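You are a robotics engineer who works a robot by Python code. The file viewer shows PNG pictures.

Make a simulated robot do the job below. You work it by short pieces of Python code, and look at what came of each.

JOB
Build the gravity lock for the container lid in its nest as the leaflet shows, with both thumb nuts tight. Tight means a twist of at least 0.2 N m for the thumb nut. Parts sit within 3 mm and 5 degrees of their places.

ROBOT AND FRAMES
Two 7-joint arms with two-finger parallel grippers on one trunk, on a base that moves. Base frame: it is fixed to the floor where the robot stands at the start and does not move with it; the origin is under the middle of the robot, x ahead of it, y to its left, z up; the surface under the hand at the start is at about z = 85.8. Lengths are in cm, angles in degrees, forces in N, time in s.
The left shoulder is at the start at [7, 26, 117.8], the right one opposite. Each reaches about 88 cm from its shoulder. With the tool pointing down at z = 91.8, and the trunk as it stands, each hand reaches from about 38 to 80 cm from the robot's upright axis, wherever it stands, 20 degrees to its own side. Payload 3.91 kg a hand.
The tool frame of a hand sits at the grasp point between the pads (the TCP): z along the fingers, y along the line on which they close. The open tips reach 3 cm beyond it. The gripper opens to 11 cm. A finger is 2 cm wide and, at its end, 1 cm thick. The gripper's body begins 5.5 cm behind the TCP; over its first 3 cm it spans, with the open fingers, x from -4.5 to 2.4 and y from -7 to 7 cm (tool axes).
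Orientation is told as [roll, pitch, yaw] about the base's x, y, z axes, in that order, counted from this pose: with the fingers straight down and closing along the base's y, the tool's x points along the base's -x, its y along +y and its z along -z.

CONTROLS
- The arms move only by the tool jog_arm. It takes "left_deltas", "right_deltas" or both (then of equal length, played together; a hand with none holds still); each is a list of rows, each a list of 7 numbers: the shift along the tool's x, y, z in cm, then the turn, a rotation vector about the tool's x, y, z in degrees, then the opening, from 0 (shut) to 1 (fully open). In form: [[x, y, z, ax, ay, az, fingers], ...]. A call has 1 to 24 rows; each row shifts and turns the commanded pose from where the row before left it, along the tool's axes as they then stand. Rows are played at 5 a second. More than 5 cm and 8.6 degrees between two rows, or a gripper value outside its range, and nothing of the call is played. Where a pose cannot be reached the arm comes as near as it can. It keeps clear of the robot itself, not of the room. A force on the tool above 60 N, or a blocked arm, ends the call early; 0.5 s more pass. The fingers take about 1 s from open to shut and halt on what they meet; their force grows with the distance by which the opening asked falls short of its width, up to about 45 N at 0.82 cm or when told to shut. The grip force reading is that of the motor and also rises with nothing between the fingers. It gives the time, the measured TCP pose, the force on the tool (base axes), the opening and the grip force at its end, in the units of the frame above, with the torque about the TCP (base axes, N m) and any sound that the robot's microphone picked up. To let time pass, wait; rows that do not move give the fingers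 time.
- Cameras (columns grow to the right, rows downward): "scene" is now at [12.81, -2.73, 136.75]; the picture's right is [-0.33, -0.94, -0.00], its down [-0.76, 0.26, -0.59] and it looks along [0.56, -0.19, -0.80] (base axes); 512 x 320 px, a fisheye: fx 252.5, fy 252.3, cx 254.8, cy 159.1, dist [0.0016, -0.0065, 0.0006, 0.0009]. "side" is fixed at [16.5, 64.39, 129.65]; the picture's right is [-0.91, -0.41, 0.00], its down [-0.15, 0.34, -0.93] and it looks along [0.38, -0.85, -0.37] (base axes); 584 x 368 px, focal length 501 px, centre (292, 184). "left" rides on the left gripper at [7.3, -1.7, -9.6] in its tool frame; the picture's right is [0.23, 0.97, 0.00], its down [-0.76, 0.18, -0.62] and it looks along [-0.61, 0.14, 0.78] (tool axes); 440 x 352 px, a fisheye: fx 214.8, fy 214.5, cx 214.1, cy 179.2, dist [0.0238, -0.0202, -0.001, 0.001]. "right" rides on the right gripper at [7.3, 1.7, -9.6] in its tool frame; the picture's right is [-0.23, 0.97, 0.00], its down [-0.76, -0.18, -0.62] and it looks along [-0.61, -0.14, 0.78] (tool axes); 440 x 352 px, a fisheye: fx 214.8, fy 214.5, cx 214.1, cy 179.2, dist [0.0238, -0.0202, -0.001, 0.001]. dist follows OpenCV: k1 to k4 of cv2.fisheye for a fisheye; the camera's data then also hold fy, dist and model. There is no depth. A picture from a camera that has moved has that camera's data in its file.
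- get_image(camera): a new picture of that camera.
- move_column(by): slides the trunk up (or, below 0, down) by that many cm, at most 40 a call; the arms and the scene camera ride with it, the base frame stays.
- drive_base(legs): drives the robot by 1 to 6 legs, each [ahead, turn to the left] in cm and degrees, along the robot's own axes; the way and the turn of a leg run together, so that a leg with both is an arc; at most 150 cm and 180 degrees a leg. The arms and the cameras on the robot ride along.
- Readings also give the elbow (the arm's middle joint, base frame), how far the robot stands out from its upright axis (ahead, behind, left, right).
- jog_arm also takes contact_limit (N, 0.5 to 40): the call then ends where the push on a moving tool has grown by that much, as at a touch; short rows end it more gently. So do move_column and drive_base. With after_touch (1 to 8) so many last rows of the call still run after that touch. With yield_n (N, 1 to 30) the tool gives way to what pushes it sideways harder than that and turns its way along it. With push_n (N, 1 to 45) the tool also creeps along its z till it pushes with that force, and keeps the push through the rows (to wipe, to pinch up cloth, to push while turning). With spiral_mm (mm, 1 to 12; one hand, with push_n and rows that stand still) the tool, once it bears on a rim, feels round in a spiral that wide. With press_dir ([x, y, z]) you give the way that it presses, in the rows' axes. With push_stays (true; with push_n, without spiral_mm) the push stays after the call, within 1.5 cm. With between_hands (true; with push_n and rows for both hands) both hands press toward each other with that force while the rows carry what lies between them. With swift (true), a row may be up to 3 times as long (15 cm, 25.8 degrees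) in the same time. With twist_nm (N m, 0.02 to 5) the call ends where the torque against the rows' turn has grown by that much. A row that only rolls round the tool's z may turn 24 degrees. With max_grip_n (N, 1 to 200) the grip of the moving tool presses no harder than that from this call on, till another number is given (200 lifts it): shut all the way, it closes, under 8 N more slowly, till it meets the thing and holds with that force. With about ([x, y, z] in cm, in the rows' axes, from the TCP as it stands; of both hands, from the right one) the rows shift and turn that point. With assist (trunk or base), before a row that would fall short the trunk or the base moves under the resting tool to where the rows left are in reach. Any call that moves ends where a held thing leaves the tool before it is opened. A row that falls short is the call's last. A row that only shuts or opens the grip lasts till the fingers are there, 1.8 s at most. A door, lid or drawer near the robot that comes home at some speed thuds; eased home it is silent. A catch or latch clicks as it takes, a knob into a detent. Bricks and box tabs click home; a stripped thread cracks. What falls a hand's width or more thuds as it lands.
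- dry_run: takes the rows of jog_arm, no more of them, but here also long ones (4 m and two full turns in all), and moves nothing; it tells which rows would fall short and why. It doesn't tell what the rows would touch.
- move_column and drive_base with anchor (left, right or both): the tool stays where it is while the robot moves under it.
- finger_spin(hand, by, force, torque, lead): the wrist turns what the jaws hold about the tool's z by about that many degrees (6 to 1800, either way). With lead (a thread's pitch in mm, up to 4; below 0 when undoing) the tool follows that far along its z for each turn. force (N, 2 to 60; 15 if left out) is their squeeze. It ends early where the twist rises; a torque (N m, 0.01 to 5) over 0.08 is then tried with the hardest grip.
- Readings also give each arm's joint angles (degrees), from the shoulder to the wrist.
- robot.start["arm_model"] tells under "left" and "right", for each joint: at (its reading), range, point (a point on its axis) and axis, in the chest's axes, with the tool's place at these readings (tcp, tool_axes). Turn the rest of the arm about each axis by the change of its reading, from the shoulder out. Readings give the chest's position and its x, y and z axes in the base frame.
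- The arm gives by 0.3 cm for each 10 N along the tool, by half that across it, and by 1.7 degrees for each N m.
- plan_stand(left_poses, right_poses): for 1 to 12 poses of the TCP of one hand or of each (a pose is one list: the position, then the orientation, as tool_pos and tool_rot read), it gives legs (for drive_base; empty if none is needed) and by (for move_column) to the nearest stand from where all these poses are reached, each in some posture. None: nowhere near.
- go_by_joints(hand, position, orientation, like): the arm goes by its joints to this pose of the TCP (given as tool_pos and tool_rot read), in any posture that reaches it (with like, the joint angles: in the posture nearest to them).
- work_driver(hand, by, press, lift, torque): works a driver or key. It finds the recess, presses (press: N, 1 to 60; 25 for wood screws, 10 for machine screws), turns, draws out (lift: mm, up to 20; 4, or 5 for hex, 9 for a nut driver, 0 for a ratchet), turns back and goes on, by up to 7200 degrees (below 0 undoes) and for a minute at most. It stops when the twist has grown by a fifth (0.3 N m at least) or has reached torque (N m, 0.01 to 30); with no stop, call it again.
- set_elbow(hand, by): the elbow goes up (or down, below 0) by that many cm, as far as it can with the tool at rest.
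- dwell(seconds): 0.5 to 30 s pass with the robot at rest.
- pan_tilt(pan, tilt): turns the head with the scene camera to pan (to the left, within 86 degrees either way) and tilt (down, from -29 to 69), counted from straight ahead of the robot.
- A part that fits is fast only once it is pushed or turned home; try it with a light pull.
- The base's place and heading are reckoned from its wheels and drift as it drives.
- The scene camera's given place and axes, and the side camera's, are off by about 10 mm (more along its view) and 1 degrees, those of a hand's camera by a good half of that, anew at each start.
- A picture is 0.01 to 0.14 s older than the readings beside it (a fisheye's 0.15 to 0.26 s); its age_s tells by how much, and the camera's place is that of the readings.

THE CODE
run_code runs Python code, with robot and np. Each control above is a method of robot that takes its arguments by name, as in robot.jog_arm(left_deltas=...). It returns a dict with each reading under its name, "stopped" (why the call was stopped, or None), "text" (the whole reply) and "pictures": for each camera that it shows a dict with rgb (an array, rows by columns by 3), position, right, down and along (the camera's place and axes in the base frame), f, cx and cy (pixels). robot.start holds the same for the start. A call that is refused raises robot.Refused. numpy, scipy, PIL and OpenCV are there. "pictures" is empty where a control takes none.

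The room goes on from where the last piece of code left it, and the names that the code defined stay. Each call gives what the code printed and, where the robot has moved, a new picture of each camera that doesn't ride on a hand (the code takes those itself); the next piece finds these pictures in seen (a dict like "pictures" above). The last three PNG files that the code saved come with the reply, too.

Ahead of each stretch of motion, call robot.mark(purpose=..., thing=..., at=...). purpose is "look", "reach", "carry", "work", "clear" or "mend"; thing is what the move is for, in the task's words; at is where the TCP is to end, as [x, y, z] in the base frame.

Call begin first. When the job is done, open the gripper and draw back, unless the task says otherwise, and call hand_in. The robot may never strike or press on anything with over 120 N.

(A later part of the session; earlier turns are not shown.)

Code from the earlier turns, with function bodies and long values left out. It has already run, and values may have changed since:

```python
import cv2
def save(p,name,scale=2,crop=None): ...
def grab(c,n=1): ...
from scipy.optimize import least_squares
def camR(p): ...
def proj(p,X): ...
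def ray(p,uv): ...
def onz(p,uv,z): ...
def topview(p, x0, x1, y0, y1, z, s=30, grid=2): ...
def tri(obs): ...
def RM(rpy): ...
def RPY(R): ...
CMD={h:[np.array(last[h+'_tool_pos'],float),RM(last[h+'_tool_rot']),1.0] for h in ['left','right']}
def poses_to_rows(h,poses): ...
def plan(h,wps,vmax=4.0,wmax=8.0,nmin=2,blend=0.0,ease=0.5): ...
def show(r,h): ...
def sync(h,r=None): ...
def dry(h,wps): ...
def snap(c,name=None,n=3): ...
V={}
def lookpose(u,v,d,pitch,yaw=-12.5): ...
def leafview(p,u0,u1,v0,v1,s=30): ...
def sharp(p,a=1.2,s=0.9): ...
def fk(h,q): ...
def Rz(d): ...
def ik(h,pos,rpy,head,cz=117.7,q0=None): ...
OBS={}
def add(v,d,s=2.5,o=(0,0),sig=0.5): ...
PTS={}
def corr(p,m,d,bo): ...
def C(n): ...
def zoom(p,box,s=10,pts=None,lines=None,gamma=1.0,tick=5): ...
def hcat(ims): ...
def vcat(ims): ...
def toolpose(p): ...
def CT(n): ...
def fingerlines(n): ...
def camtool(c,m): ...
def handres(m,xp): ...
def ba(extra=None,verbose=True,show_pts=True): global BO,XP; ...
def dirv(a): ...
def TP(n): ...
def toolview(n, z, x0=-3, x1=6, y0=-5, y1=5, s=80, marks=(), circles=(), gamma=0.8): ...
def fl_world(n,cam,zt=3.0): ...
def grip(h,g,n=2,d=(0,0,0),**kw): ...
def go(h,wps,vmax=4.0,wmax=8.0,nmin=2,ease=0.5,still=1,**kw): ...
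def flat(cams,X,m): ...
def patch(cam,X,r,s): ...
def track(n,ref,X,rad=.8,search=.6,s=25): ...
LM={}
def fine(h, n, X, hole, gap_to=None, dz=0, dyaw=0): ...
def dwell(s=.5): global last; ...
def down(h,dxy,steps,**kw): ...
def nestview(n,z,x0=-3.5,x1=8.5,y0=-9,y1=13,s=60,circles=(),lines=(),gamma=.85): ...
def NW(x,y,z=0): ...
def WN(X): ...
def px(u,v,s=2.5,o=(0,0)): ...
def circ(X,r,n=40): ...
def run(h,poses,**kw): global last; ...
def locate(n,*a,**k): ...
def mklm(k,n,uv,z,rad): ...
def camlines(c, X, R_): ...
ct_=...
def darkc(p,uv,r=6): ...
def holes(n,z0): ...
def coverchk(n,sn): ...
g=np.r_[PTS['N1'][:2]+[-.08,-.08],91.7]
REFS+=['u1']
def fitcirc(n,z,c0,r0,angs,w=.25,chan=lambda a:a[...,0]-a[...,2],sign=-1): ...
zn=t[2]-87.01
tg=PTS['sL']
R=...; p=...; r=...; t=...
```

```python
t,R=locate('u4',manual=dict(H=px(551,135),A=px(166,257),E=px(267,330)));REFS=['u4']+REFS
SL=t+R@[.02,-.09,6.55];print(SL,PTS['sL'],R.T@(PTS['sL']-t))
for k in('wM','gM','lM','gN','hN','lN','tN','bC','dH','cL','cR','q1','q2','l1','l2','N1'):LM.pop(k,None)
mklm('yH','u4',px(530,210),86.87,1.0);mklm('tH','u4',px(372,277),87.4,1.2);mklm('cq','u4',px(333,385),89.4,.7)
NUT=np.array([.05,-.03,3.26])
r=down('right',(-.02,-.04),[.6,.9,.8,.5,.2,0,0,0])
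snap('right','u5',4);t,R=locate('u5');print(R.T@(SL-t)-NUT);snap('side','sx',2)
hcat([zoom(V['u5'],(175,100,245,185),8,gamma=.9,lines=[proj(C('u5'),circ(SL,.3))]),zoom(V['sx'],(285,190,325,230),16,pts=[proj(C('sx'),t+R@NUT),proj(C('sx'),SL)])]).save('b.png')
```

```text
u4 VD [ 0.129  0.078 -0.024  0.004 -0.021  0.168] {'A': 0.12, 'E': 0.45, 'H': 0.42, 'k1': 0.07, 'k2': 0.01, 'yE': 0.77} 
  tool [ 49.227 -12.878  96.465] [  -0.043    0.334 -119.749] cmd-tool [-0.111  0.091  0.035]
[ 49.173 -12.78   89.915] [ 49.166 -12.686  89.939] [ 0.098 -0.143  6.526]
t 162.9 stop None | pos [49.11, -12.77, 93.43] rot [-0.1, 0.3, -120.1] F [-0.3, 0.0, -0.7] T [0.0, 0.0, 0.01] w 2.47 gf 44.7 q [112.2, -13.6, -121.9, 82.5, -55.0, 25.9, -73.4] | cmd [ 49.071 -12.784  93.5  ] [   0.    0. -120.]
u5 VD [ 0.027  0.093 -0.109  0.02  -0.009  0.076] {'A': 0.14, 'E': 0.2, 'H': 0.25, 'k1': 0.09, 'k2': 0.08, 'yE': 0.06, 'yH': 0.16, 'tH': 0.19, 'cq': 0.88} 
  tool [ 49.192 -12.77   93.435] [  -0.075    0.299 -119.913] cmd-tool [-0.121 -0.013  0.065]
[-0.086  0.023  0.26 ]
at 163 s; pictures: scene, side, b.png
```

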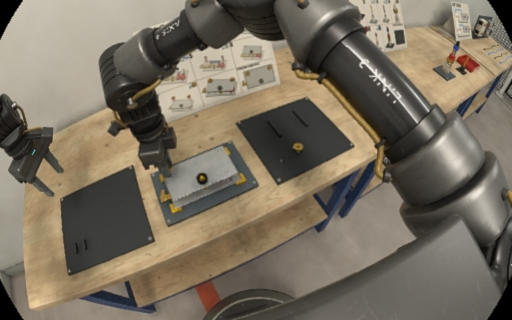

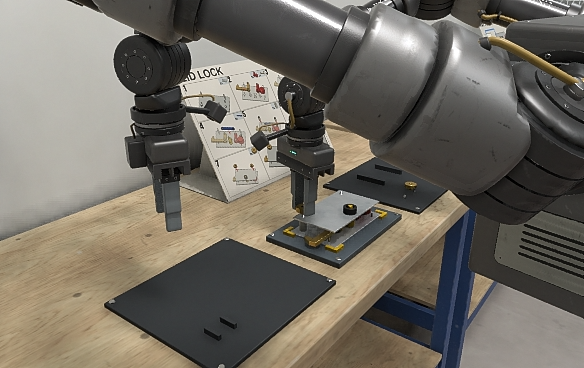

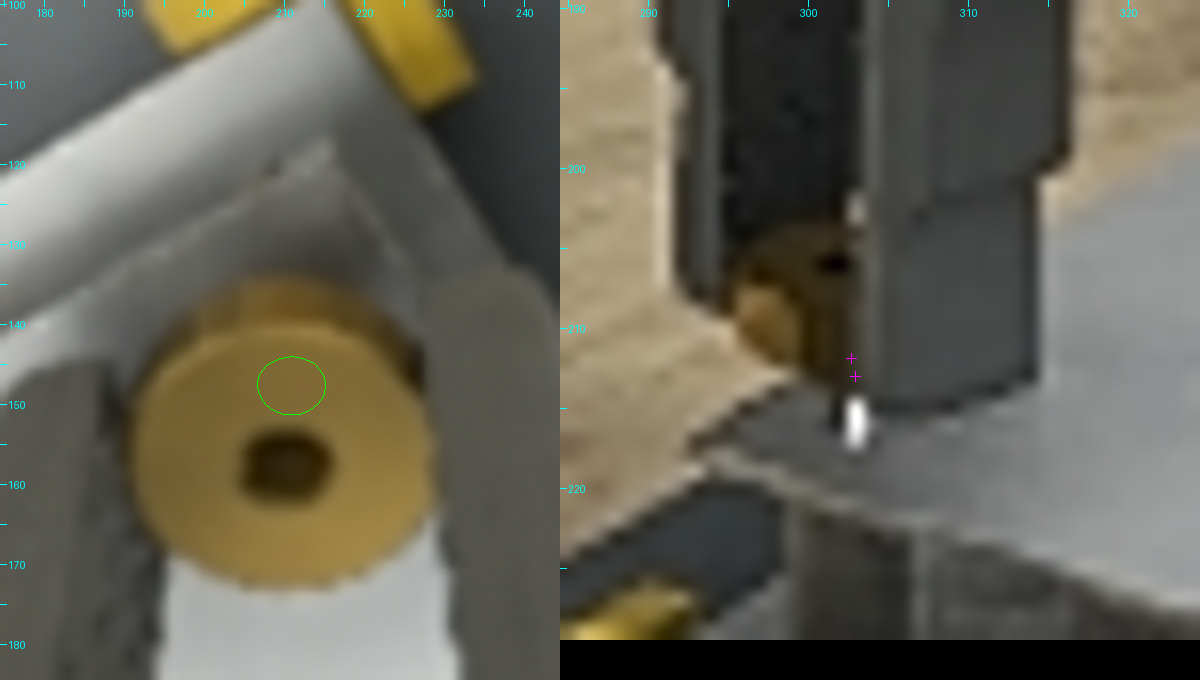

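```python
r=down('right',(-.05,.01),[.05,.08,.08,.08,.08,.08,.08,.08,.08,0],contact_limit=3)
r=dwell();show(r,'right');print([l for l in r['text'].split('\n') if 'sound' in l or 'mean' in l])
snap('right','u6',4);t,R=locate('u6');print(R.T@(SL-t)-NUT);snap('side','sx',2)
hcat([zoom(V['u6'],(175,100,245,185),8,gamma=.6,lines=[proj(C('u6'),circ(SL,.3))]),zoom(V['sx'],(285,190,325,230),16,gamma=.7,pts=[proj(C('sx'),t+R@NUT),proj(C('sx'),SL)])]).save('b.png')
```

```text
t 164.3 stop stopped in row 5 (right hand): the force on the tool changed by as much as was asked; the commanded pose now lies on the row's line, as far along as the tool got | pos [49.03, -12.79, 93.23] rot [-0.1, 0.3, -120.0] F [-1.5, -1.0, 0.1] T [0.01, 0.06, 0.04] w 2.47 gf 45.0 q [111.9, -13.5, -122.1, 82.6, -54.9, 25.6, -73.5] | cmd [ 49.055 -12.832  93.298] [   0.    0. -120.]
t 164.8 stop None | pos [49.03, -12.79, 93.23] rot [-0.1, 0.3, -120.0] F [-1.2, -0.9, -0.2] T [-0.03, 0.04, 0.01] w 2.47 gf 44.8 q [111.9, -13.5, -122.1, 82.6, -54.9, 25.6, -73.4] | cmd [ 49.055 -12.832  93.298] [   0.    0. -120.]
['left_mean force: [-0.15, 0.37, 0.03]', 'right_mean force: [-1.59, -0.22, 0.06]']
u6 VD [ 0.027  0.074 -0.046  0.024 -0.028  0.117] {'A': 0.26, 'E': 0.37, 'H': 0.14, 'k1': 0.13, 'k2': 0.13, 'yE': 0.16, 'yH': 0.18, 'tH': 0.48, 'cq': 1.0} 
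  tool [ 49.12  -12.872  93.22 ] [  -0.092    0.286 -119.889] cmd-tool [-0.066  0.04   0.078]
[0.04  0.035 0.046]
at 165 s; pictures: scene, side, b.png
```

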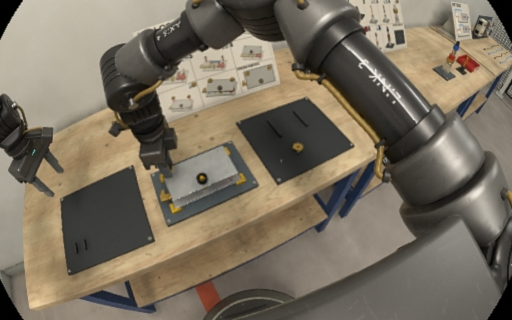

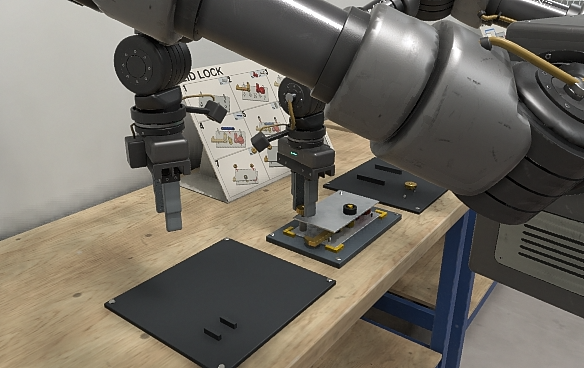

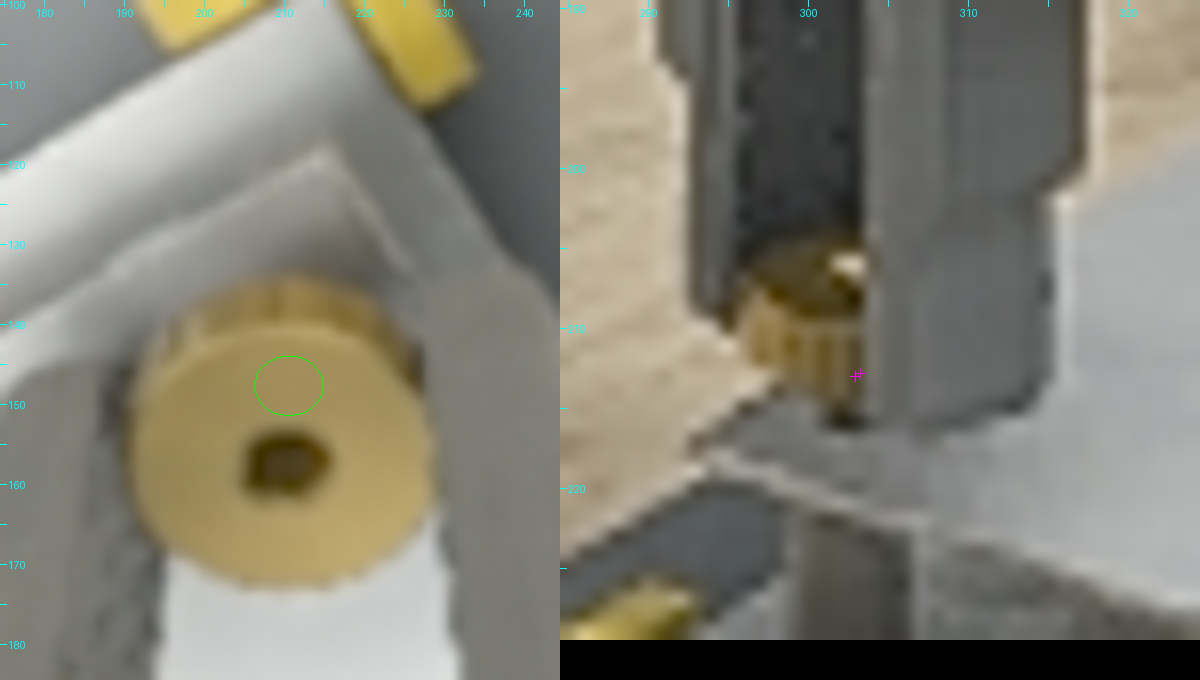

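```python
robot.mark(purpose='work',thing='first thumb nut',at=[49.1,-12.8,92.6])
def roll(h,deg,step=16,still=0,**kw):
    p,R,g=CMD[h];n=int(np.ceil(abs(deg)/step))
    poses=[(p,R,g)]+[(p,R@Rz(deg*i/n),g) for i in range(1,n+1)]
    return run(h,poses+[poses[-1]]*still,**kw)
r=roll('right',230,still=2,push_n=4,twist_nm=.25)
print(r['text'])
snap('right','u7',4);t,R=locate('u7');print(R.T@(SL-t)-NUT);snap('side','sx',2)
hcat([zoom(V['u7'],(175,100,245,185),8,gamma=.6,lines=[proj(C('u7'),circ(SL,.3)),proj(ct_,circ([.05,-.03,zn],1.3))]),zoom(V['sx'],(285,190,325,230),16,gamma=.7,pts=[proj(C('sx'),t+R@NUT),proj(C('sx'),SL)])]).save('b.png')
```

```text
t 168.7 stop None | pos [49.13, -12.83, 93.2] rot [-0.1, -0.3, 9.6] F [1.6, 3.2, 3.5] T [-0.02, 0.0, 0.0] w 2.47 gf 44.9 q [96.1, -9.7, -95.7, 74.6, -84.8, 7.3, 142.9] | cmd [ 49.155 -12.872  93.268] [ 0.  0. 10.]
t: 168.7
left_tool_pos: [58.8, 13.13, 101.22]
left_tool_rot: [-0.1, 0.2, 50.1]
left_force: [0.8, 0.6, -0.2]
left_mean force: [-0.3, 0.05, 0.26]
left_ft_torque: [0.01, -0.01, -0.04]
left_grip_width: 5.46
left_grasp_force: 0.1
left_joint angles: [125.1, 42.0, -126.3, 109.3, -70.8, 20.2, -135.7]
left_elbow: [48.5, 34.08, 133.53]
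right_tool_pos: [49.13, -12.83, 93.2]
right_tool_rot: [-0.1, -0.3, 9.6]
right_force: [1.6, 3.2, 3.5]
right_mean force: [2.7, 2.69, 3.61]
right_ft_torque: [-0.02, 0.0, 0.0]
right_grip_width: 2.47
right_grasp_force: 44.9
right_joint angles: [96.1, -9.7, -95.7, 74.6, -84.8, 7.3, 142.9]
right_elbow: [34.71, -31.4, 121.89]
right joints allow a turn about the tool's z of: [30.0, -270.0]
trunk travel left (down, up): [-68.9, 25.1]
robot x, y, heading: [0.26, 0.43, -21.8]
stands out: [56.0, 28.4, 57.7, 32.5]
chest position: [0.11, -0.0, 117.97]
chest axes: [[0.93, -0.3676, -0.0002], [0.3676, 0.93, -0.0007], [0.0005, 0.0006, 1.0]]
head pan, tilt: [-19.2, 53.6]
u7 VD [ 0.091 -0.057 -0.126  0.03  -0.008  0.305] {'A': 0.12, 'B': 0.1, 'E': 0.06, 'L': 0.13, 'k1': 0.1, 'k2': 0.1, 'yE': 0.13} 
  tool [ 49.166 -12.734  93.155] [ 0.027 -0.407 10.043] cmd-tool [-0.011 -0.138  0.113]
[-0.026 -0.018 -0.02 ]
at 169 s; pictures: scene, side, b.png
```

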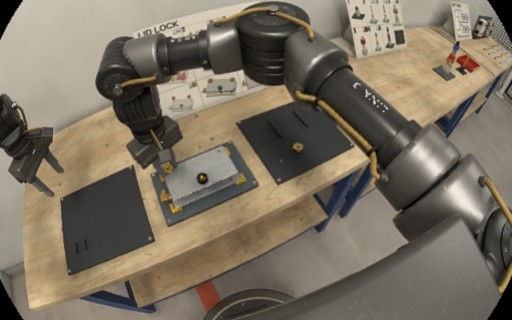

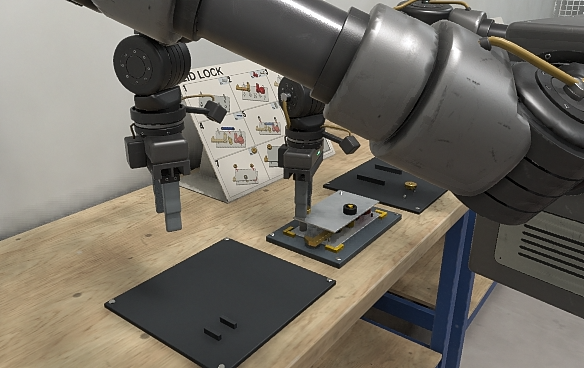

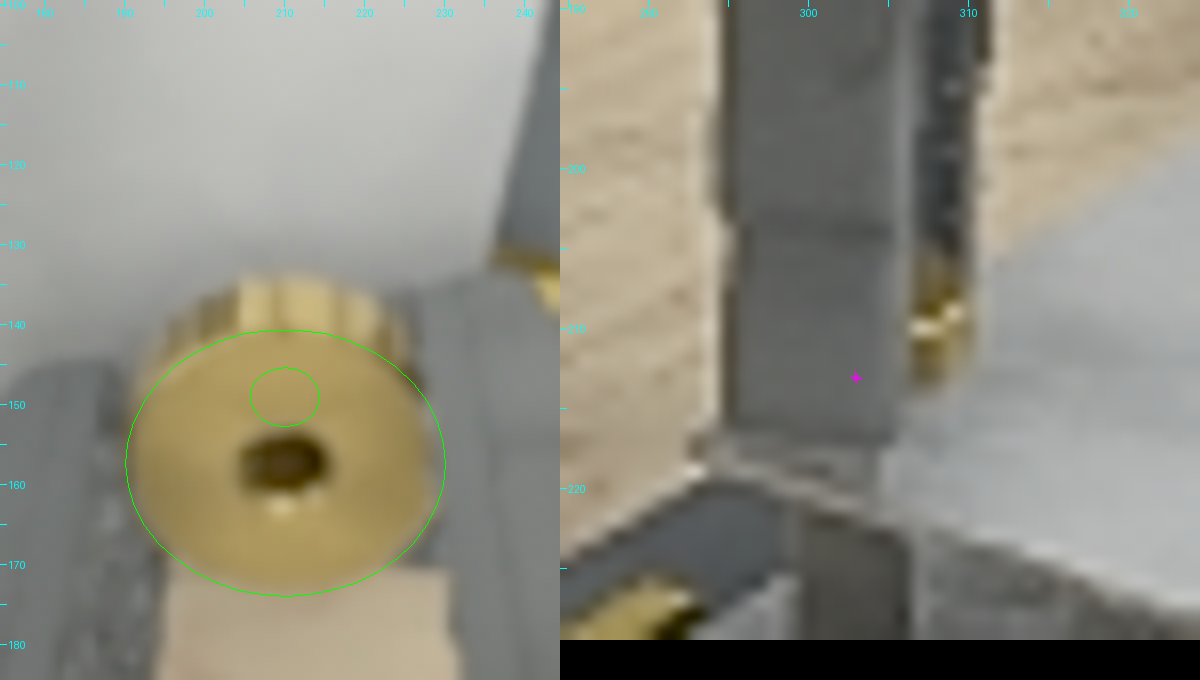

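```python
p,R,g=CMD['right'];q=p+[.03,.03,.19]
r=run('right',[(p+[.02,.02,.1],R,0)]+[(q,R,0)]*4);print(r['right_mean force'])
snap('right','u8',3);t,R=locate('u8');print(R.T@(SL-t)-NUT)
```

```text
t 169.7 stop None | pos [49.14, -12.83, 93.2] rot [-0.1, -0.3, 9.7] F [1.2, 1.3, -1.8] T [0.01, -0.09, -0.04] w 2.47 gf 44.8 q [97.5, -9.8, -98.0, 75.2, -82.7, 9.2, 143.7] | cmd [ 49.185 -12.842  93.458] [ 0.  0. 10.]
[0.64, 1.98, -2.51]
u8 VD [ 0.091 -0.045 -0.117  0.044 -0.004  0.268] {'A': 0.15, 'B': 0.1, 'E': 0.03, 'L': 0.14, 'k1': 0.15, 'k2': 0.11, 'yE': 0.19} 
  tool [ 49.168 -12.73   93.158] [ 0.034 -0.359 10.062] cmd-tool [ 0.017 -0.112  0.3  ]
[-0.026 -0.022 -0.017]
at 170 s; pictures: scene, side
```

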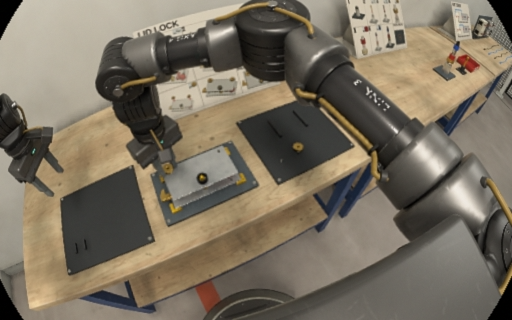

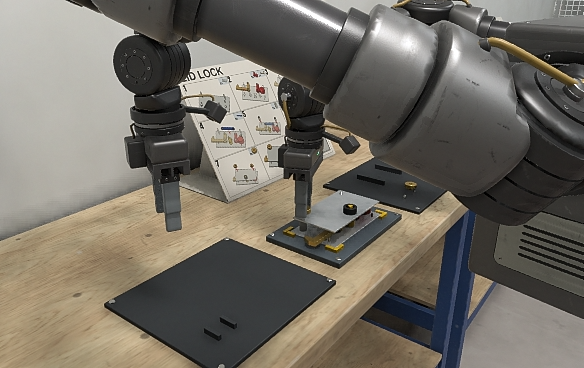

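```python
p,R,g=CMD['right']
r=run('right',[(p+[0,.02,-.1],R,0)])
r=robot.finger_spin(hand='right',by=1800,force=15,torque=0.32,lead=1.0);last=r
print(r['text']);print(r['stopped'])
sync('right');CMD['right'][2]=r['right_grip_width']/11
p=snap('right','u9',4);t,R=locate('u9');print(R.T@(SL-t));snap('side','sx',2)
hcat([zoom(V['u9'],(165,100,255,190),8,gamma=.7,lines=[proj(ct_,circ([.05,-.03,zn],1.3))]),zoom(V['sx'],(285,190,325,235),16,gamma=.7)]).save('b.png')
```

```text
t 170.3 stop None | pos [49.13, -12.83, 93.2] rot [-0.1, -0.3, 9.6] F [-0.1, 2.1, 3.3] T [0.0, -0.01, -0.03] w 2.47 gf 45.1 q [98.8, -9.9, -100.4, 75.9, -80.2, 11.1, 144.6] | cmd [ 49.185 -12.822  93.358] [ 0.  0. 10.]
t: 230.9
left_tool_pos: [58.73, 13.17, 101.17]
left_tool_rot: [-0.1, 0.2, 50.1]
left_force: [0.6, -0.1, -0.3]
left_mean force: [0.12, 0.2, -0.03]
left_ft_torque: [-0.03, -0.02, 0.01]
left_grip_width: 5.46
left_grasp_force: 0.1
left_joint angles: [125.1, 42.0, -126.4, 109.3, -70.8, 20.1, -135.7]
left_elbow: [48.74, 34.0, 133.56]
right_tool_pos: [49.11, -12.78, 92.82]
right_tool_rot: [-0.3, 0.1, -1.5]
right_force: [0.1, -0.1, 0.8]
right_mean force: [0.43, 0.65, 0.17]
right_ft_torque: [-0.01, -0.01, 0.02]
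right_grip_width: 3.98
right_grasp_force: 0.1
right_joint angles: [95.7, -10.1, -96.3, 73.9, -84.8, 7.4, 153.9]
right_elbow: [34.44, -31.24, 121.36]
trunk travel left (down, up): [-68.9, 25.1]
robot x, y, heading: [0.26, 0.43, -21.8]
stands out: [56.0, 28.4, 57.6, 32.6]
chest position: [-0.02, -0.02, 117.86]
chest axes: [[0.9299, -0.3677, -0.0003], [0.3677, 0.9299, -0.0001], [0.0003, 0.0, 1.0]]
head pan, tilt: [-19.2, 53.6]
fingers rolled: 1450.0
strokes: 9
None
u9 VD [ 0.043  0.056 -0.002 -0.059  0.023  0.152] {'B': 0.34, 'L': 0.45, 'k1': 0.08, 'k2': 0.09, 'k3': 0.5, 'yE': 0.13} 
  tool [ 49.107 -12.73   92.689] [-0.226  0.042 -1.252] cmd-tool [ 0.003 -0.05   0.131]
[-0.069 -0.038  2.775]
at 231 s; pictures: scene, side, b.png
```

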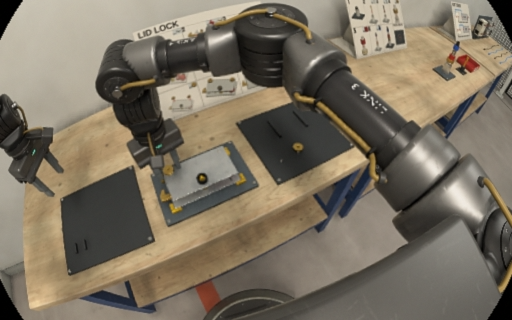

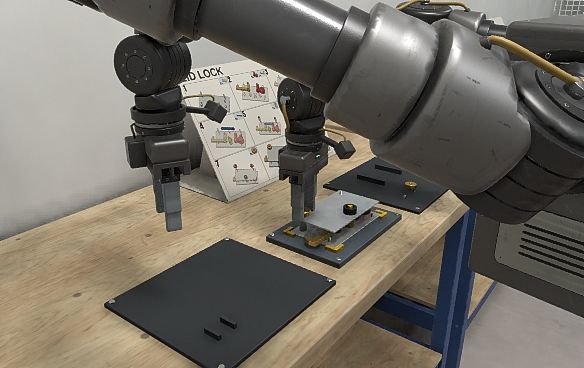

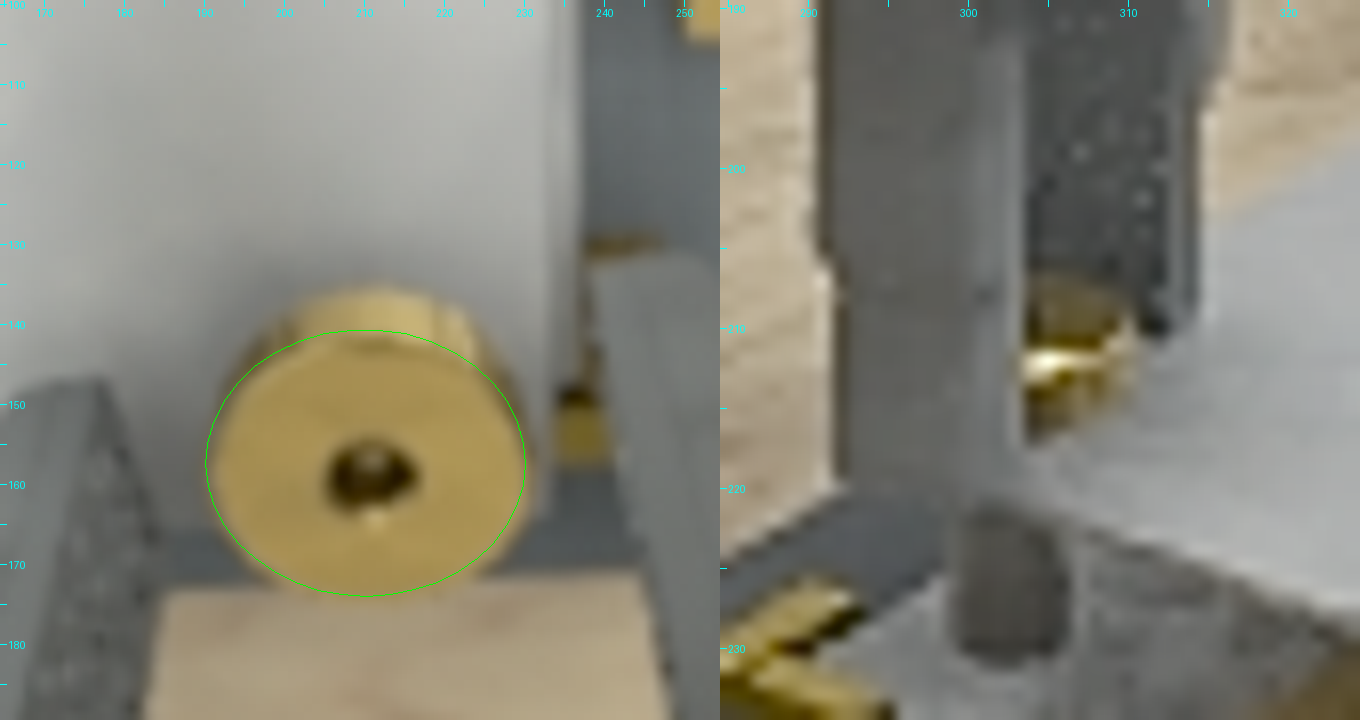

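```python
def brief(r): print(r['stopped'],[l for l in r['text'].split('\n') if not l.startswith(('left_','chest','head','trunk','robot x','stands'))])
r=robot.finger_spin(hand='right',by=900,force=15,torque=0.32,lead=1.0);last=r;brief(r)
sync('right');CMD['right'][2]=r['right_grip_width']/11
p=snap('right','u10',4);t,R=locate('u10');print(R.T@(SL-t));snap('side','sx',2)
hcat([zoom(V['u10'],(165,100,255,190),8,gamma=.7,lines=[proj(ct_,circ([.05,-.03,zn],1.3))]),zoom(V['sx'],(285,190,325,235),16,gamma=.7)]).save('b.png')
```

```text
the twist at the wrist rose to the torque asked for ['t: 258.3', 'right_tool_pos: [49.15, -12.8, 92.77]', 'right_tool_rot: [0.3, -0.2, -165.2]', 'right_force: [0.2, 0.0, 0.9]', 'right_mean force: [0.29, -0.02, 0.37]', 'right_ft_torque: [-0.01, -0.02, 0.0]', 'right_grip_width: 3.92', 'right_grasp_force: 0.0', 'right_joint angles: [107.5, -12.5, -116.2, 80.0, -63.3, 21.8, -32.6]', 'right_elbow: [33.69, -29.51, 127.5]', 'fingers rolled: 221.0', 'strokes: 5', 'stopped: the twist at the wrist rose to the torque asked for']
u10 VD [ 0.066  0.074 -0.16   0.055 -0.034  0.025] {'G': 0.81, 'H': 0.09, 'L': 0.34, 'k1': 0.32, 'k2': 0.25} 
  tool [ 49.202 -12.848  92.565] [   0.225   -0.251 -165.193] cmd-tool [-0.052  0.048  0.205]
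[ 0.001 -0.083  2.65 ]
at 258 s; pictures: scene, side, b.png
```

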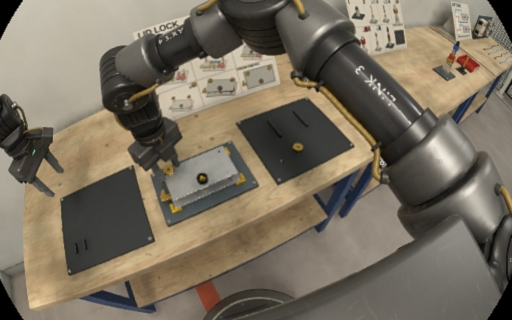

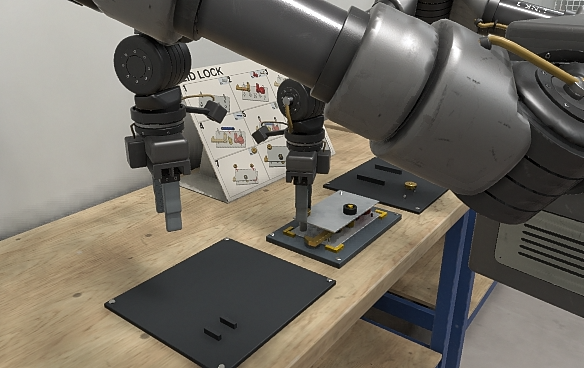

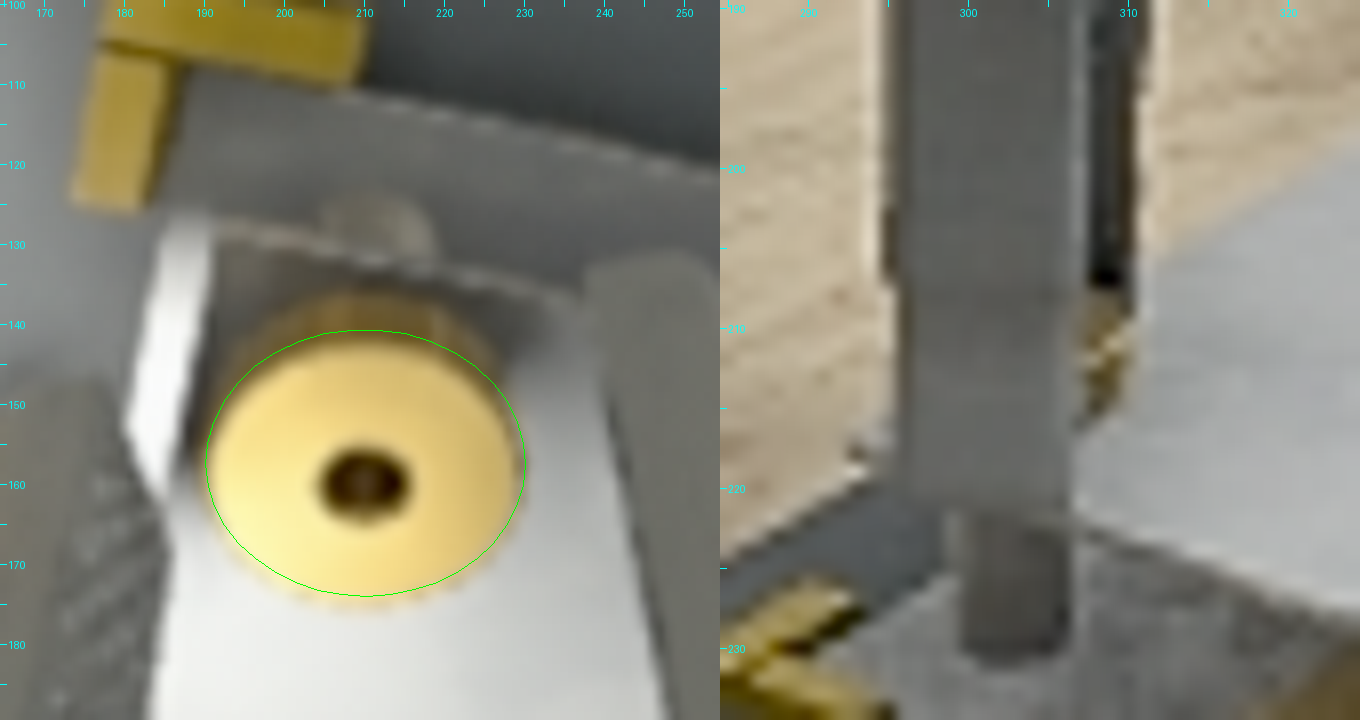

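```python
print(onz(C('u1'),px(374,106,2),86.52)-onz(C('u1'),px(330,96,2),87.01),onz(C('u1'),px(330,96,2),87.01))
robot.mark(purpose='clear',thing='first thumb nut',at=[49.1,-12.8,96.3])
r=go('right',[(CMD['right'][0]+[0,0,3.5],[0,0,195],.36)],vmax=2,nmin=2,still=0,ease=.2)
robot.mark(purpose='reach',thing='second thumb nut',at=[*map(float,PTS['N2'][:2]),89.15])
g=np.r_[PTS['N2'][:2]+[-.05,-.08],91.7]
r=go('right',[(CMD['right'][0]+[-3,-7,.8],[0,0,180],.36),(g+[1.3,3,3.2],[0,0,137],.36),(g,[0,0,134],.36)],still=3)
p=snap('right','w1',4);t,R=locate('w1');save(p,'a.png',2);print(R.T@(PTS['N2']-t),fitcirc('w1',t[2]-87.01,(0,0),1.3,np.arange(70,291,8),w=.35))
snap('side','sw1',3)
hcat([toolview('w1',t[2]-87.01,x0=-2.5,x1=3,y0=-3.5,y1=3.5,s=100,circles=[(0,0,1.3)]),zoom(V['sw1'],(282,190,332,240),14,gamma=.8)]).save('b.png')
```

```text
[-1.003  0.982 -0.49 ] [ 35.744 -43.38   87.01 ]
t 259.4 stop None | pos [49.04, -12.79, 96.28] rot [0.1, 0.1, -165.1] F [-0.3, 0.5, 0.0] T [-0.05, -0.02, -0.01] w 3.92 gf 0.1 q [111.0, -11.8, -114.0, 80.7, -65.0, 24.6, -32.8] | cmd [ 49.15 -12.8   96.27] [   0.    0. -165.]
t 262.3 stop None | pos [35.79, -43.32, 91.69] rot [-0.2, -0.2, 133.7] F [-0.5, -0.3, 0.2] T [-0.01, 0.02, -0.03] w 3.92 gf 0.1 q [107.8, 36.6, -117.9, 111.5, -68.9, 7.2, 7.5] | cmd [ 35.7   -43.424  91.7  ] [  0.   0. 134.]
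w1 VD [ 0.185  0.197 -0.025  0.015 -0.044  0.203] {'G': 0.95, 'L': 0.35, 'k2': 0.72, 'N2': 0.13} 
  tool [ 35.879 -43.133  91.579] [ -0.206  -0.138 134.003] cmd-tool [-0.179 -0.291  0.121]
[0.073 0.256 4.562] (array([0.104, 0.285, 1.337]), np.float64(0.008856242871293822))
at 262 s; pictures: scene, side, a.png, b.png
```

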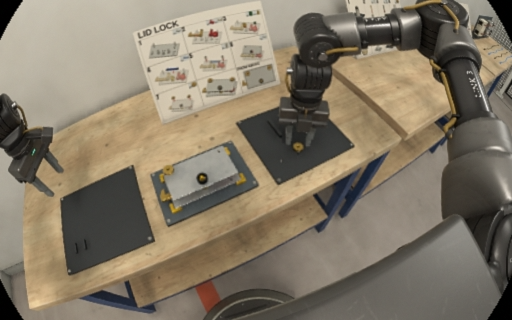

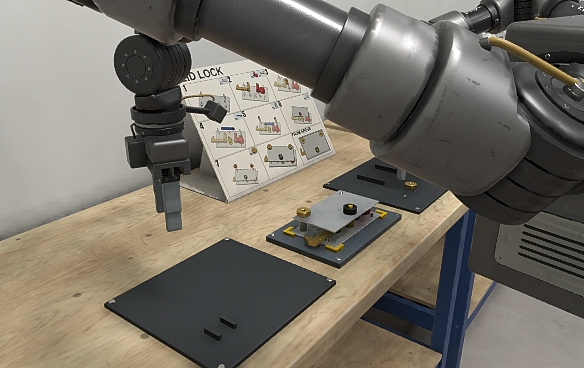

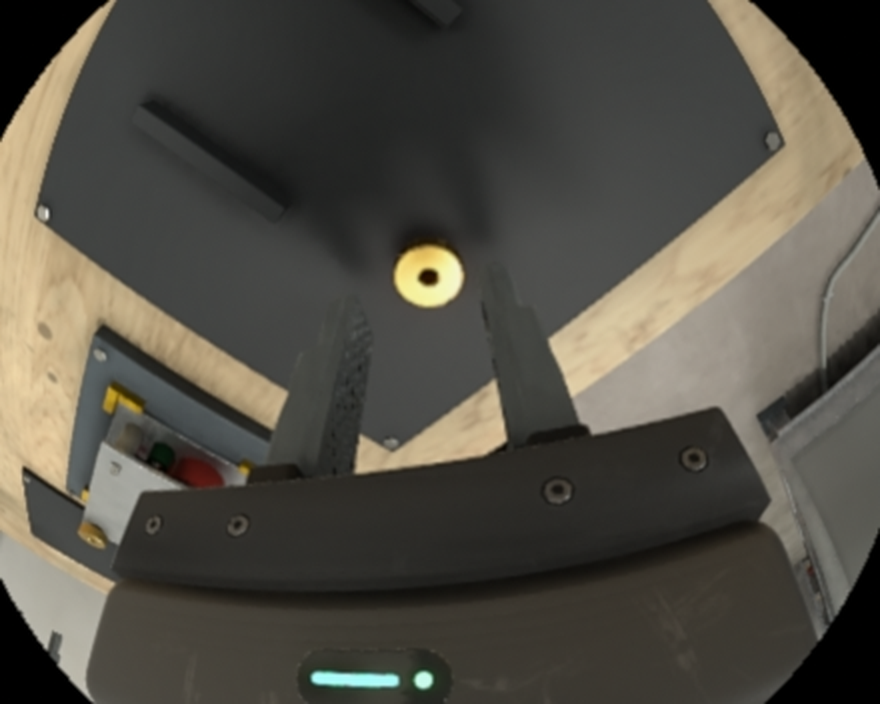

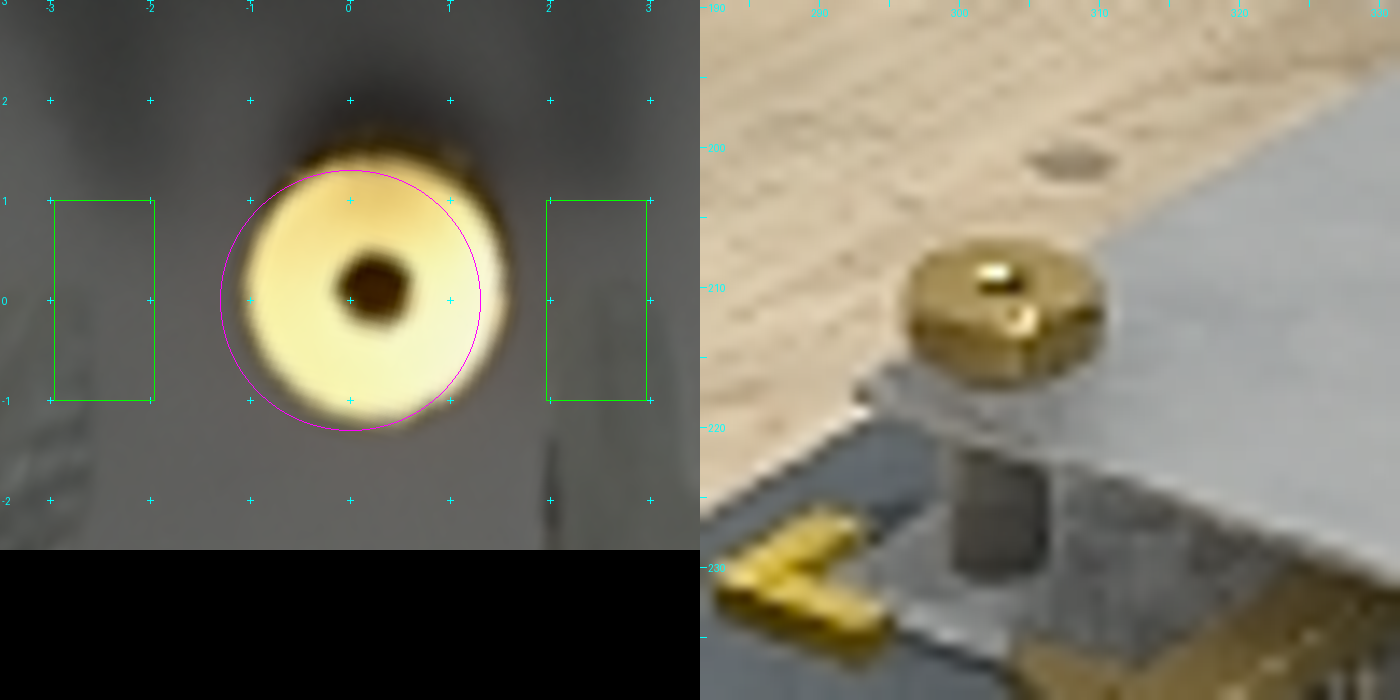

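```python
add('w1',dict(J=(772,140),I=(391,442)),2);REFS+=['w1']
r=down('right',(.08,.2),[.45,.5,.5,.5,.35,.2,.05,0,0,0],contact_limit=4)
snap('right','w2',4);t,R=locate('w2');zn2=t[2]-87.01;f_,sd=fitcirc('w2',zn2,(0,0),1.3,np.arange(70,291,8));print(zn2,f_,sd)
if abs(f_[2]-1.3)<.08 and np.abs(f_[:2]).max()<.2 and sd<.04 and not r['stopped']:
    r=grip('right',0,3,d=(f_[0]*.8,f_[1]*.7,0))
    snap('right','w3',3)
    tg=PTS['sR']
    robot.mark(purpose='carry',thing='second thumb nut',at=[*map(float,tg[:2]),93.2])
    if 2.2<r['right_grip_width']<2.7:
        p0=CMD['right'][0]
        r=go('right',[(p0+[.1,.2,3],[0,0,137],0),(p0+[2.5,4.2,7],[0,0,170],0),(p0+[6,10.5,8.0],[0,0,205],0),(np.r_[tg[:2]+[-.05,-.1],96.5],[0,0,245],0)],wmax=8.4,ease=.15,still=3)
        p=snap('right','w4',4);t,R=locate('w4');save(p,'a.png',2.5);print(R.T@(PTS['sR']-t));c=C('w4');snap('side','sx',2)
        hcat([zoom(V['w4'],(175,100,245,185),10,gamma=.9,lines=[proj(c,circ(PTS['sR'],.3)),proj(ct_,circ([.05,-.03,zn2],1.3))]),zoom(V['w4'],(198,114,222,138),20),zoom(V['sx'],(322,160,362,210),10,pts=[proj(C('sx'),t+R@[0,0,3.26]),proj(C('sx'),PTS['sR'])])]).save('b.png')
```

```text
t 264.5 stop None | pos [35.62, -43.58, 89.07] rot [-0.2, -0.1, 133.7] F [0.1, 0.4, 0.6] T [-0.02, 0.0, -0.01] w 3.92 gf 0.1 q [104.7, 36.9, -118.7, 110.5, -67.4, 4.4, 6.0] | cmd [ 35.612 -43.62   89.15 ] [  0.   0. 134.]
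w2 VD [ 0.255  0.122 -0.119  0.055 -0.063  0.059] {'G': 0.26, 'J': 0.07, 'k2': 0.2, 'N2': 0.09} 
  tool [ 35.669 -43.571  89.05 ] [ -0.157  -0.108 133.899] cmd-tool [-0.057 -0.05   0.1  ]
2.040091272710569 [-0.078 -0.219  1.271] 0.005959507619110428
at 265 s; pictures: scene, side
```

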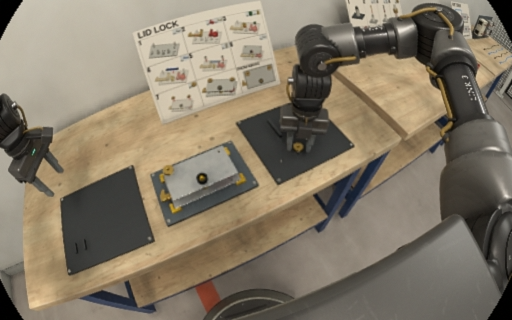

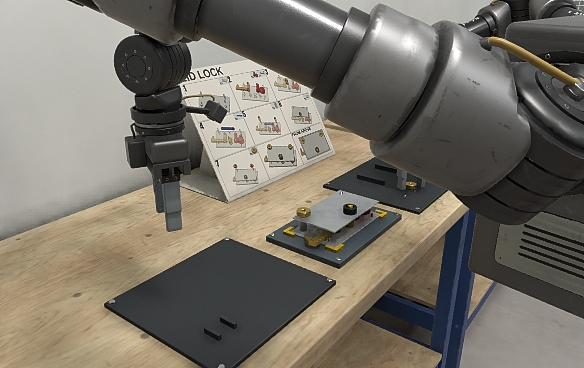

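```python
r=grip('right',0,3,d=(-.06,-.12,0))
snap('right','w3',3)
tg=PTS['sR']
robot.mark(purpose='carry',thing='second thumb nut',at=[*map(float,tg[:2]),93.2])
if 2.2<r['right_grip_width']<2.7:
    p0=CMD['right'][0]
    r=go('right',[(p0+[.1,.2,3],[0,0,137],0),(p0+[2.5,4.2,7],[0,0,170],0),(p0+[6,10.5,8.0],[0,0,205],0),(np.r_[tg[:2]+[-.05,-.1],96.5],[0,0,245],0)],wmax=8.4,ease=.15,still=3)
    p=snap('right','w4',4);t,R=locate('w4');save(p,'a.png',2.5);print(R.T@(PTS['sR']-t));c=C('w4');snap('side','sx',2)
    hcat([zoom(V['w4'],(175,100,245,185),8,gamma=.9,lines=[proj(c,circ(PTS['sR'],.3)),proj(ct_,circ([.0,-.03,zn2],1.3)),proj(ct_,circ([.0,-.03,zn2],.37))]),zoom(V['w4'],(198,114,222,138),20),zoom(V['sx'],(322,160,362,210),10,pts=[proj(C('sx'),t+R@[0,0,3.26]),proj(C('sx'),PTS['sR'])])]).save('b.png')
```

```text
t 265.2 stop None | pos [35.63, -43.55, 89.04] rot [-0.2, -0.1, 133.7] F [-1.1, 0.5, 0.1] T [0.0, 0.01, -0.02] w 2.31 gf 45.1 q [104.7, 36.8, -118.7, 110.6, -67.4, 4.3, 6.3] | cmd [ 35.657 -43.494  89.15 ] [  0.   0. 134.]
t 268.9 stop None | pos [46.03, -25.77, 96.46] rot [0.0, 0.0, -114.9] F [-0.3, 0.2, 0.2] T [0.03, 0.01, -0.01] w 2.31 gf 44.8 q [113.5, 6.1, -118.2, 95.5, -62.5, 20.9, -88.0] | cmd [ 46.277 -25.684  96.5  ] [   0.    0. -115.]
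w4 VD [ 0.163  0.268 -0.092  0.015 -0.018  0.059] {'E': 0.49, 'L': 0.16, 'k2': 0.22, 'yG': 0.35, 'cq': 0.36} 
  tool [ 46.19  -25.562  96.513] [  -0.037   -0.026 -114.852] cmd-tool [ 0.087 -0.122 -0.013]
[0.041 0.138 6.565]
at 269 s; pictures: scene, side, a.png, b.png
```

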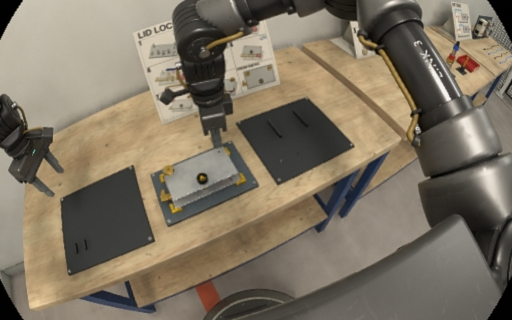

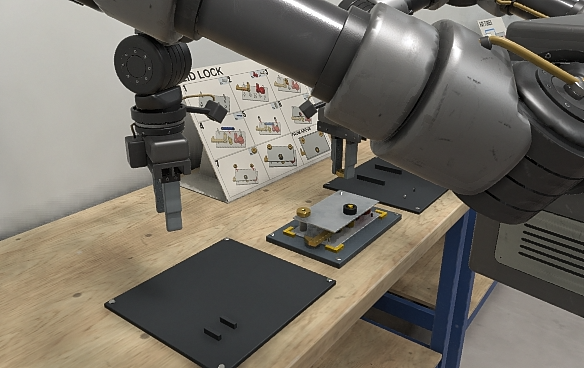

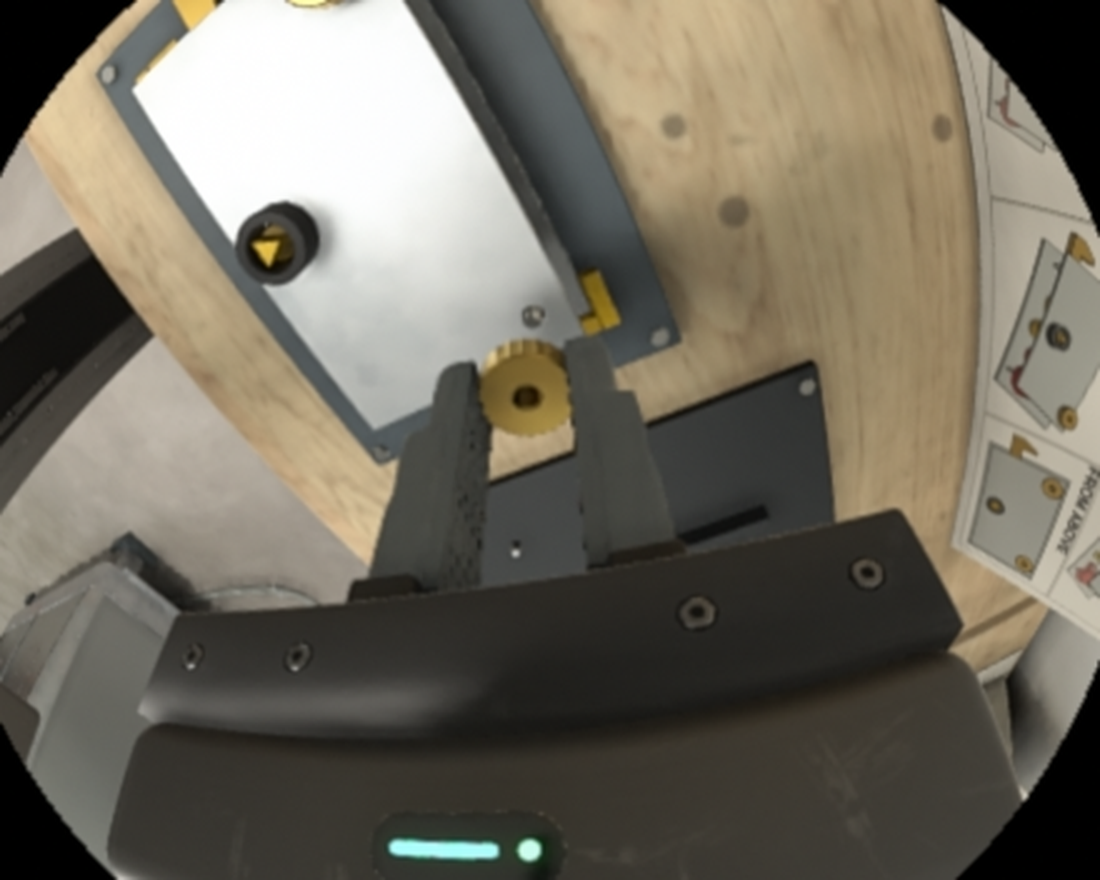

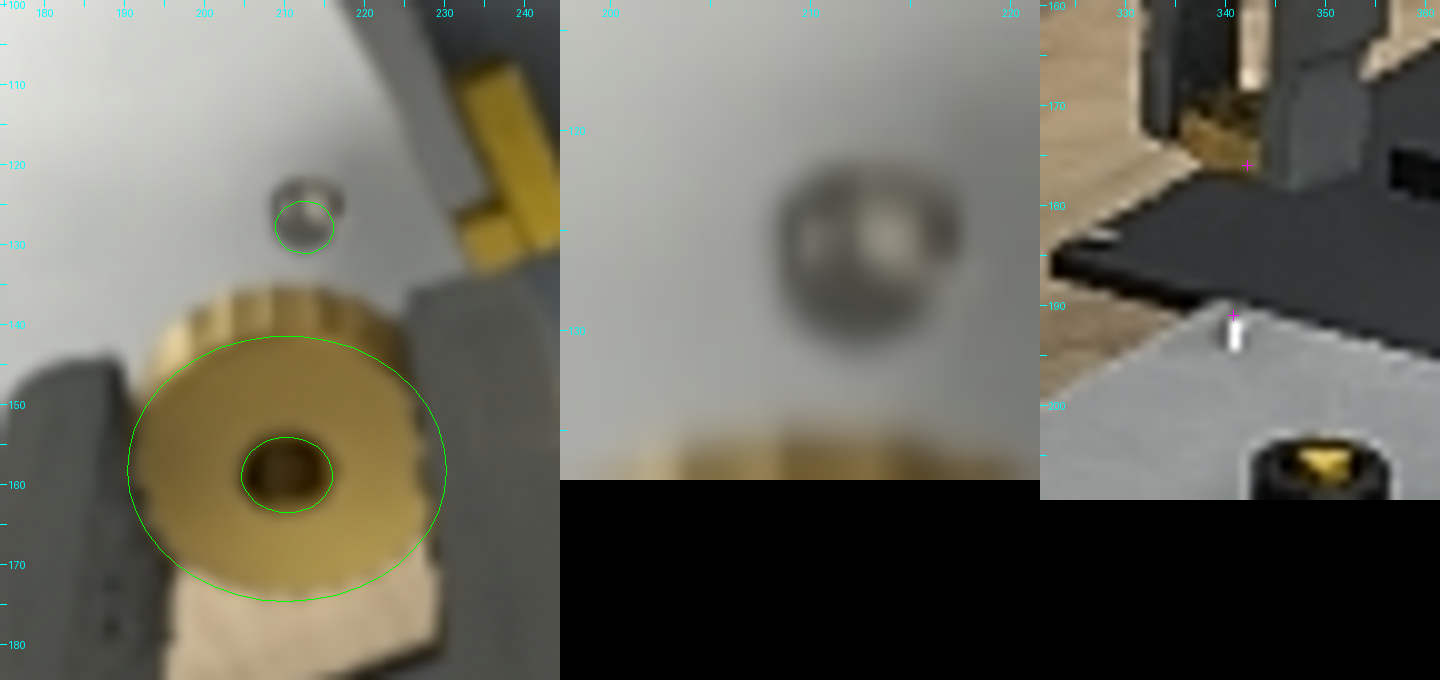

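```python
t,R=locate('w4',manual=dict(G=px(659,337),k1=px(734,211),F=px(382,451)));REFS=['w4']+REFS
SR=t+R@onz(CT('w4'),np.array([212.4,127.9]),t[2]-89.94);print(SR,R.T@(SR-t))
mklm('bs','w4',px(272,248),90.65,1.4)
NUT2=np.array([0.01,-.03,3.25]);e=R.T@(SR-t)-NUT2;print(e)
r=down('right',e[:2]*.6,[.6,.9,.8,.5,.2,0,0,0])
snap('right','w5',4);t,R=locate('w5');e=R.T@(SR-t)-NUT2;print(e)
if np.abs(e[:2]).max()<.15 and .1<e[2]<.5:
    r=down('right',e[:2]*.55,[.05,.08,.08,.08,.08,.08,.08,.08,.08,0],contact_limit=3)
    snap('right','w6',4);t,R=locate('w6');print(R.T@(SR-t)-NUT2);snap('side','sx',2)
    hcat([zoom(V['w6'],(175,100,245,185),8,gamma=.6,lines=[proj(C('w6'),circ(SR,.3))]),zoom(V['sx'],(322,170,362,210),16,gamma=.7,pts=[proj(C('sx'),t+R@NUT2),proj(C('sx'),SR)])]).save('b.png')
```

```text
w4 VD [ 0.202  0.238 -0.07   0.033  0.026  0.103] {'E': 0.42, 'L': 0.2, 'k2': 0.35, 'yG': 0.78, 'cq': 0.33, 'G': 0.97, 'k1': 0.81, 'F': 0.51} 
  tool [ 46.226 -25.593  96.536] [  -0.085   -0.028 -114.808] cmd-tool [ 0.052 -0.091 -0.036]
[ 46.341 -25.612  89.94 ] [0.034 0.122 6.596]
[0.024 0.152 3.346]
t 270.6 stop None | pos [46.28, -25.73, 93.47] rot [0.0, -0.1, -115.0] F [-1.6, -0.1, -1.0] T [0.0, 0.02, 0.01] w 2.31 gf 45.0 q [110.1, 5.5, -119.5, 94.4, -61.2, 17.9, -88.3] | cmd [ 46.366 -25.709  93.5  ] [   0.    0. -115.]
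w5 VD [-0.048  0.044 -0.     0.087  0.062  0.077] {'F': 0.23, 'G': 0.3, 'L': 0.25, 'k1': 0.05, 'k2': 0.02, 'cq': 0.16, 'bs': 0.35} 
  tool [ 46.381 -25.634  93.421] [  -0.164   -0.05  -114.924] cmd-tool [-0.015 -0.075  0.079]
[-0.004 -0.006  0.231]
t 271.9 stop stopped in row 4 (right hand): the force on the tool changed by as much as was asked; the commanded pose now lies on the row's line, as far along as the tool got | pos [46.21, -25.66, 93.29] rot [-0.1, -0.1, -115.0] F [-0.3, 0.5, 0.2] T [0.01, 0.01, 0.04] w 2.31 gf 44.7 q [110.0, 5.5, -119.5, 94.5, -61.2, 17.8, -88.3] | cmd [ 46.362 -25.71   93.322] [   0.    0. -115.]
w6 VD [ 0.127  0.115  0.     0.098 -0.014  0.094] {'F': 0.08, 'G': 0.2, 'L': 0.21, 'k1': 0.07, 'k2': 0.06, 'cq': 0.11, 'bs': 0.28} 
  tool [ 46.342 -25.642  93.267] [  -0.137   -0.022 -114.92 ] cmd-tool [ 0.021 -0.068  0.055]
[0.018 0.024 0.077]
at 272 s; pictures: scene, side, b.png
```

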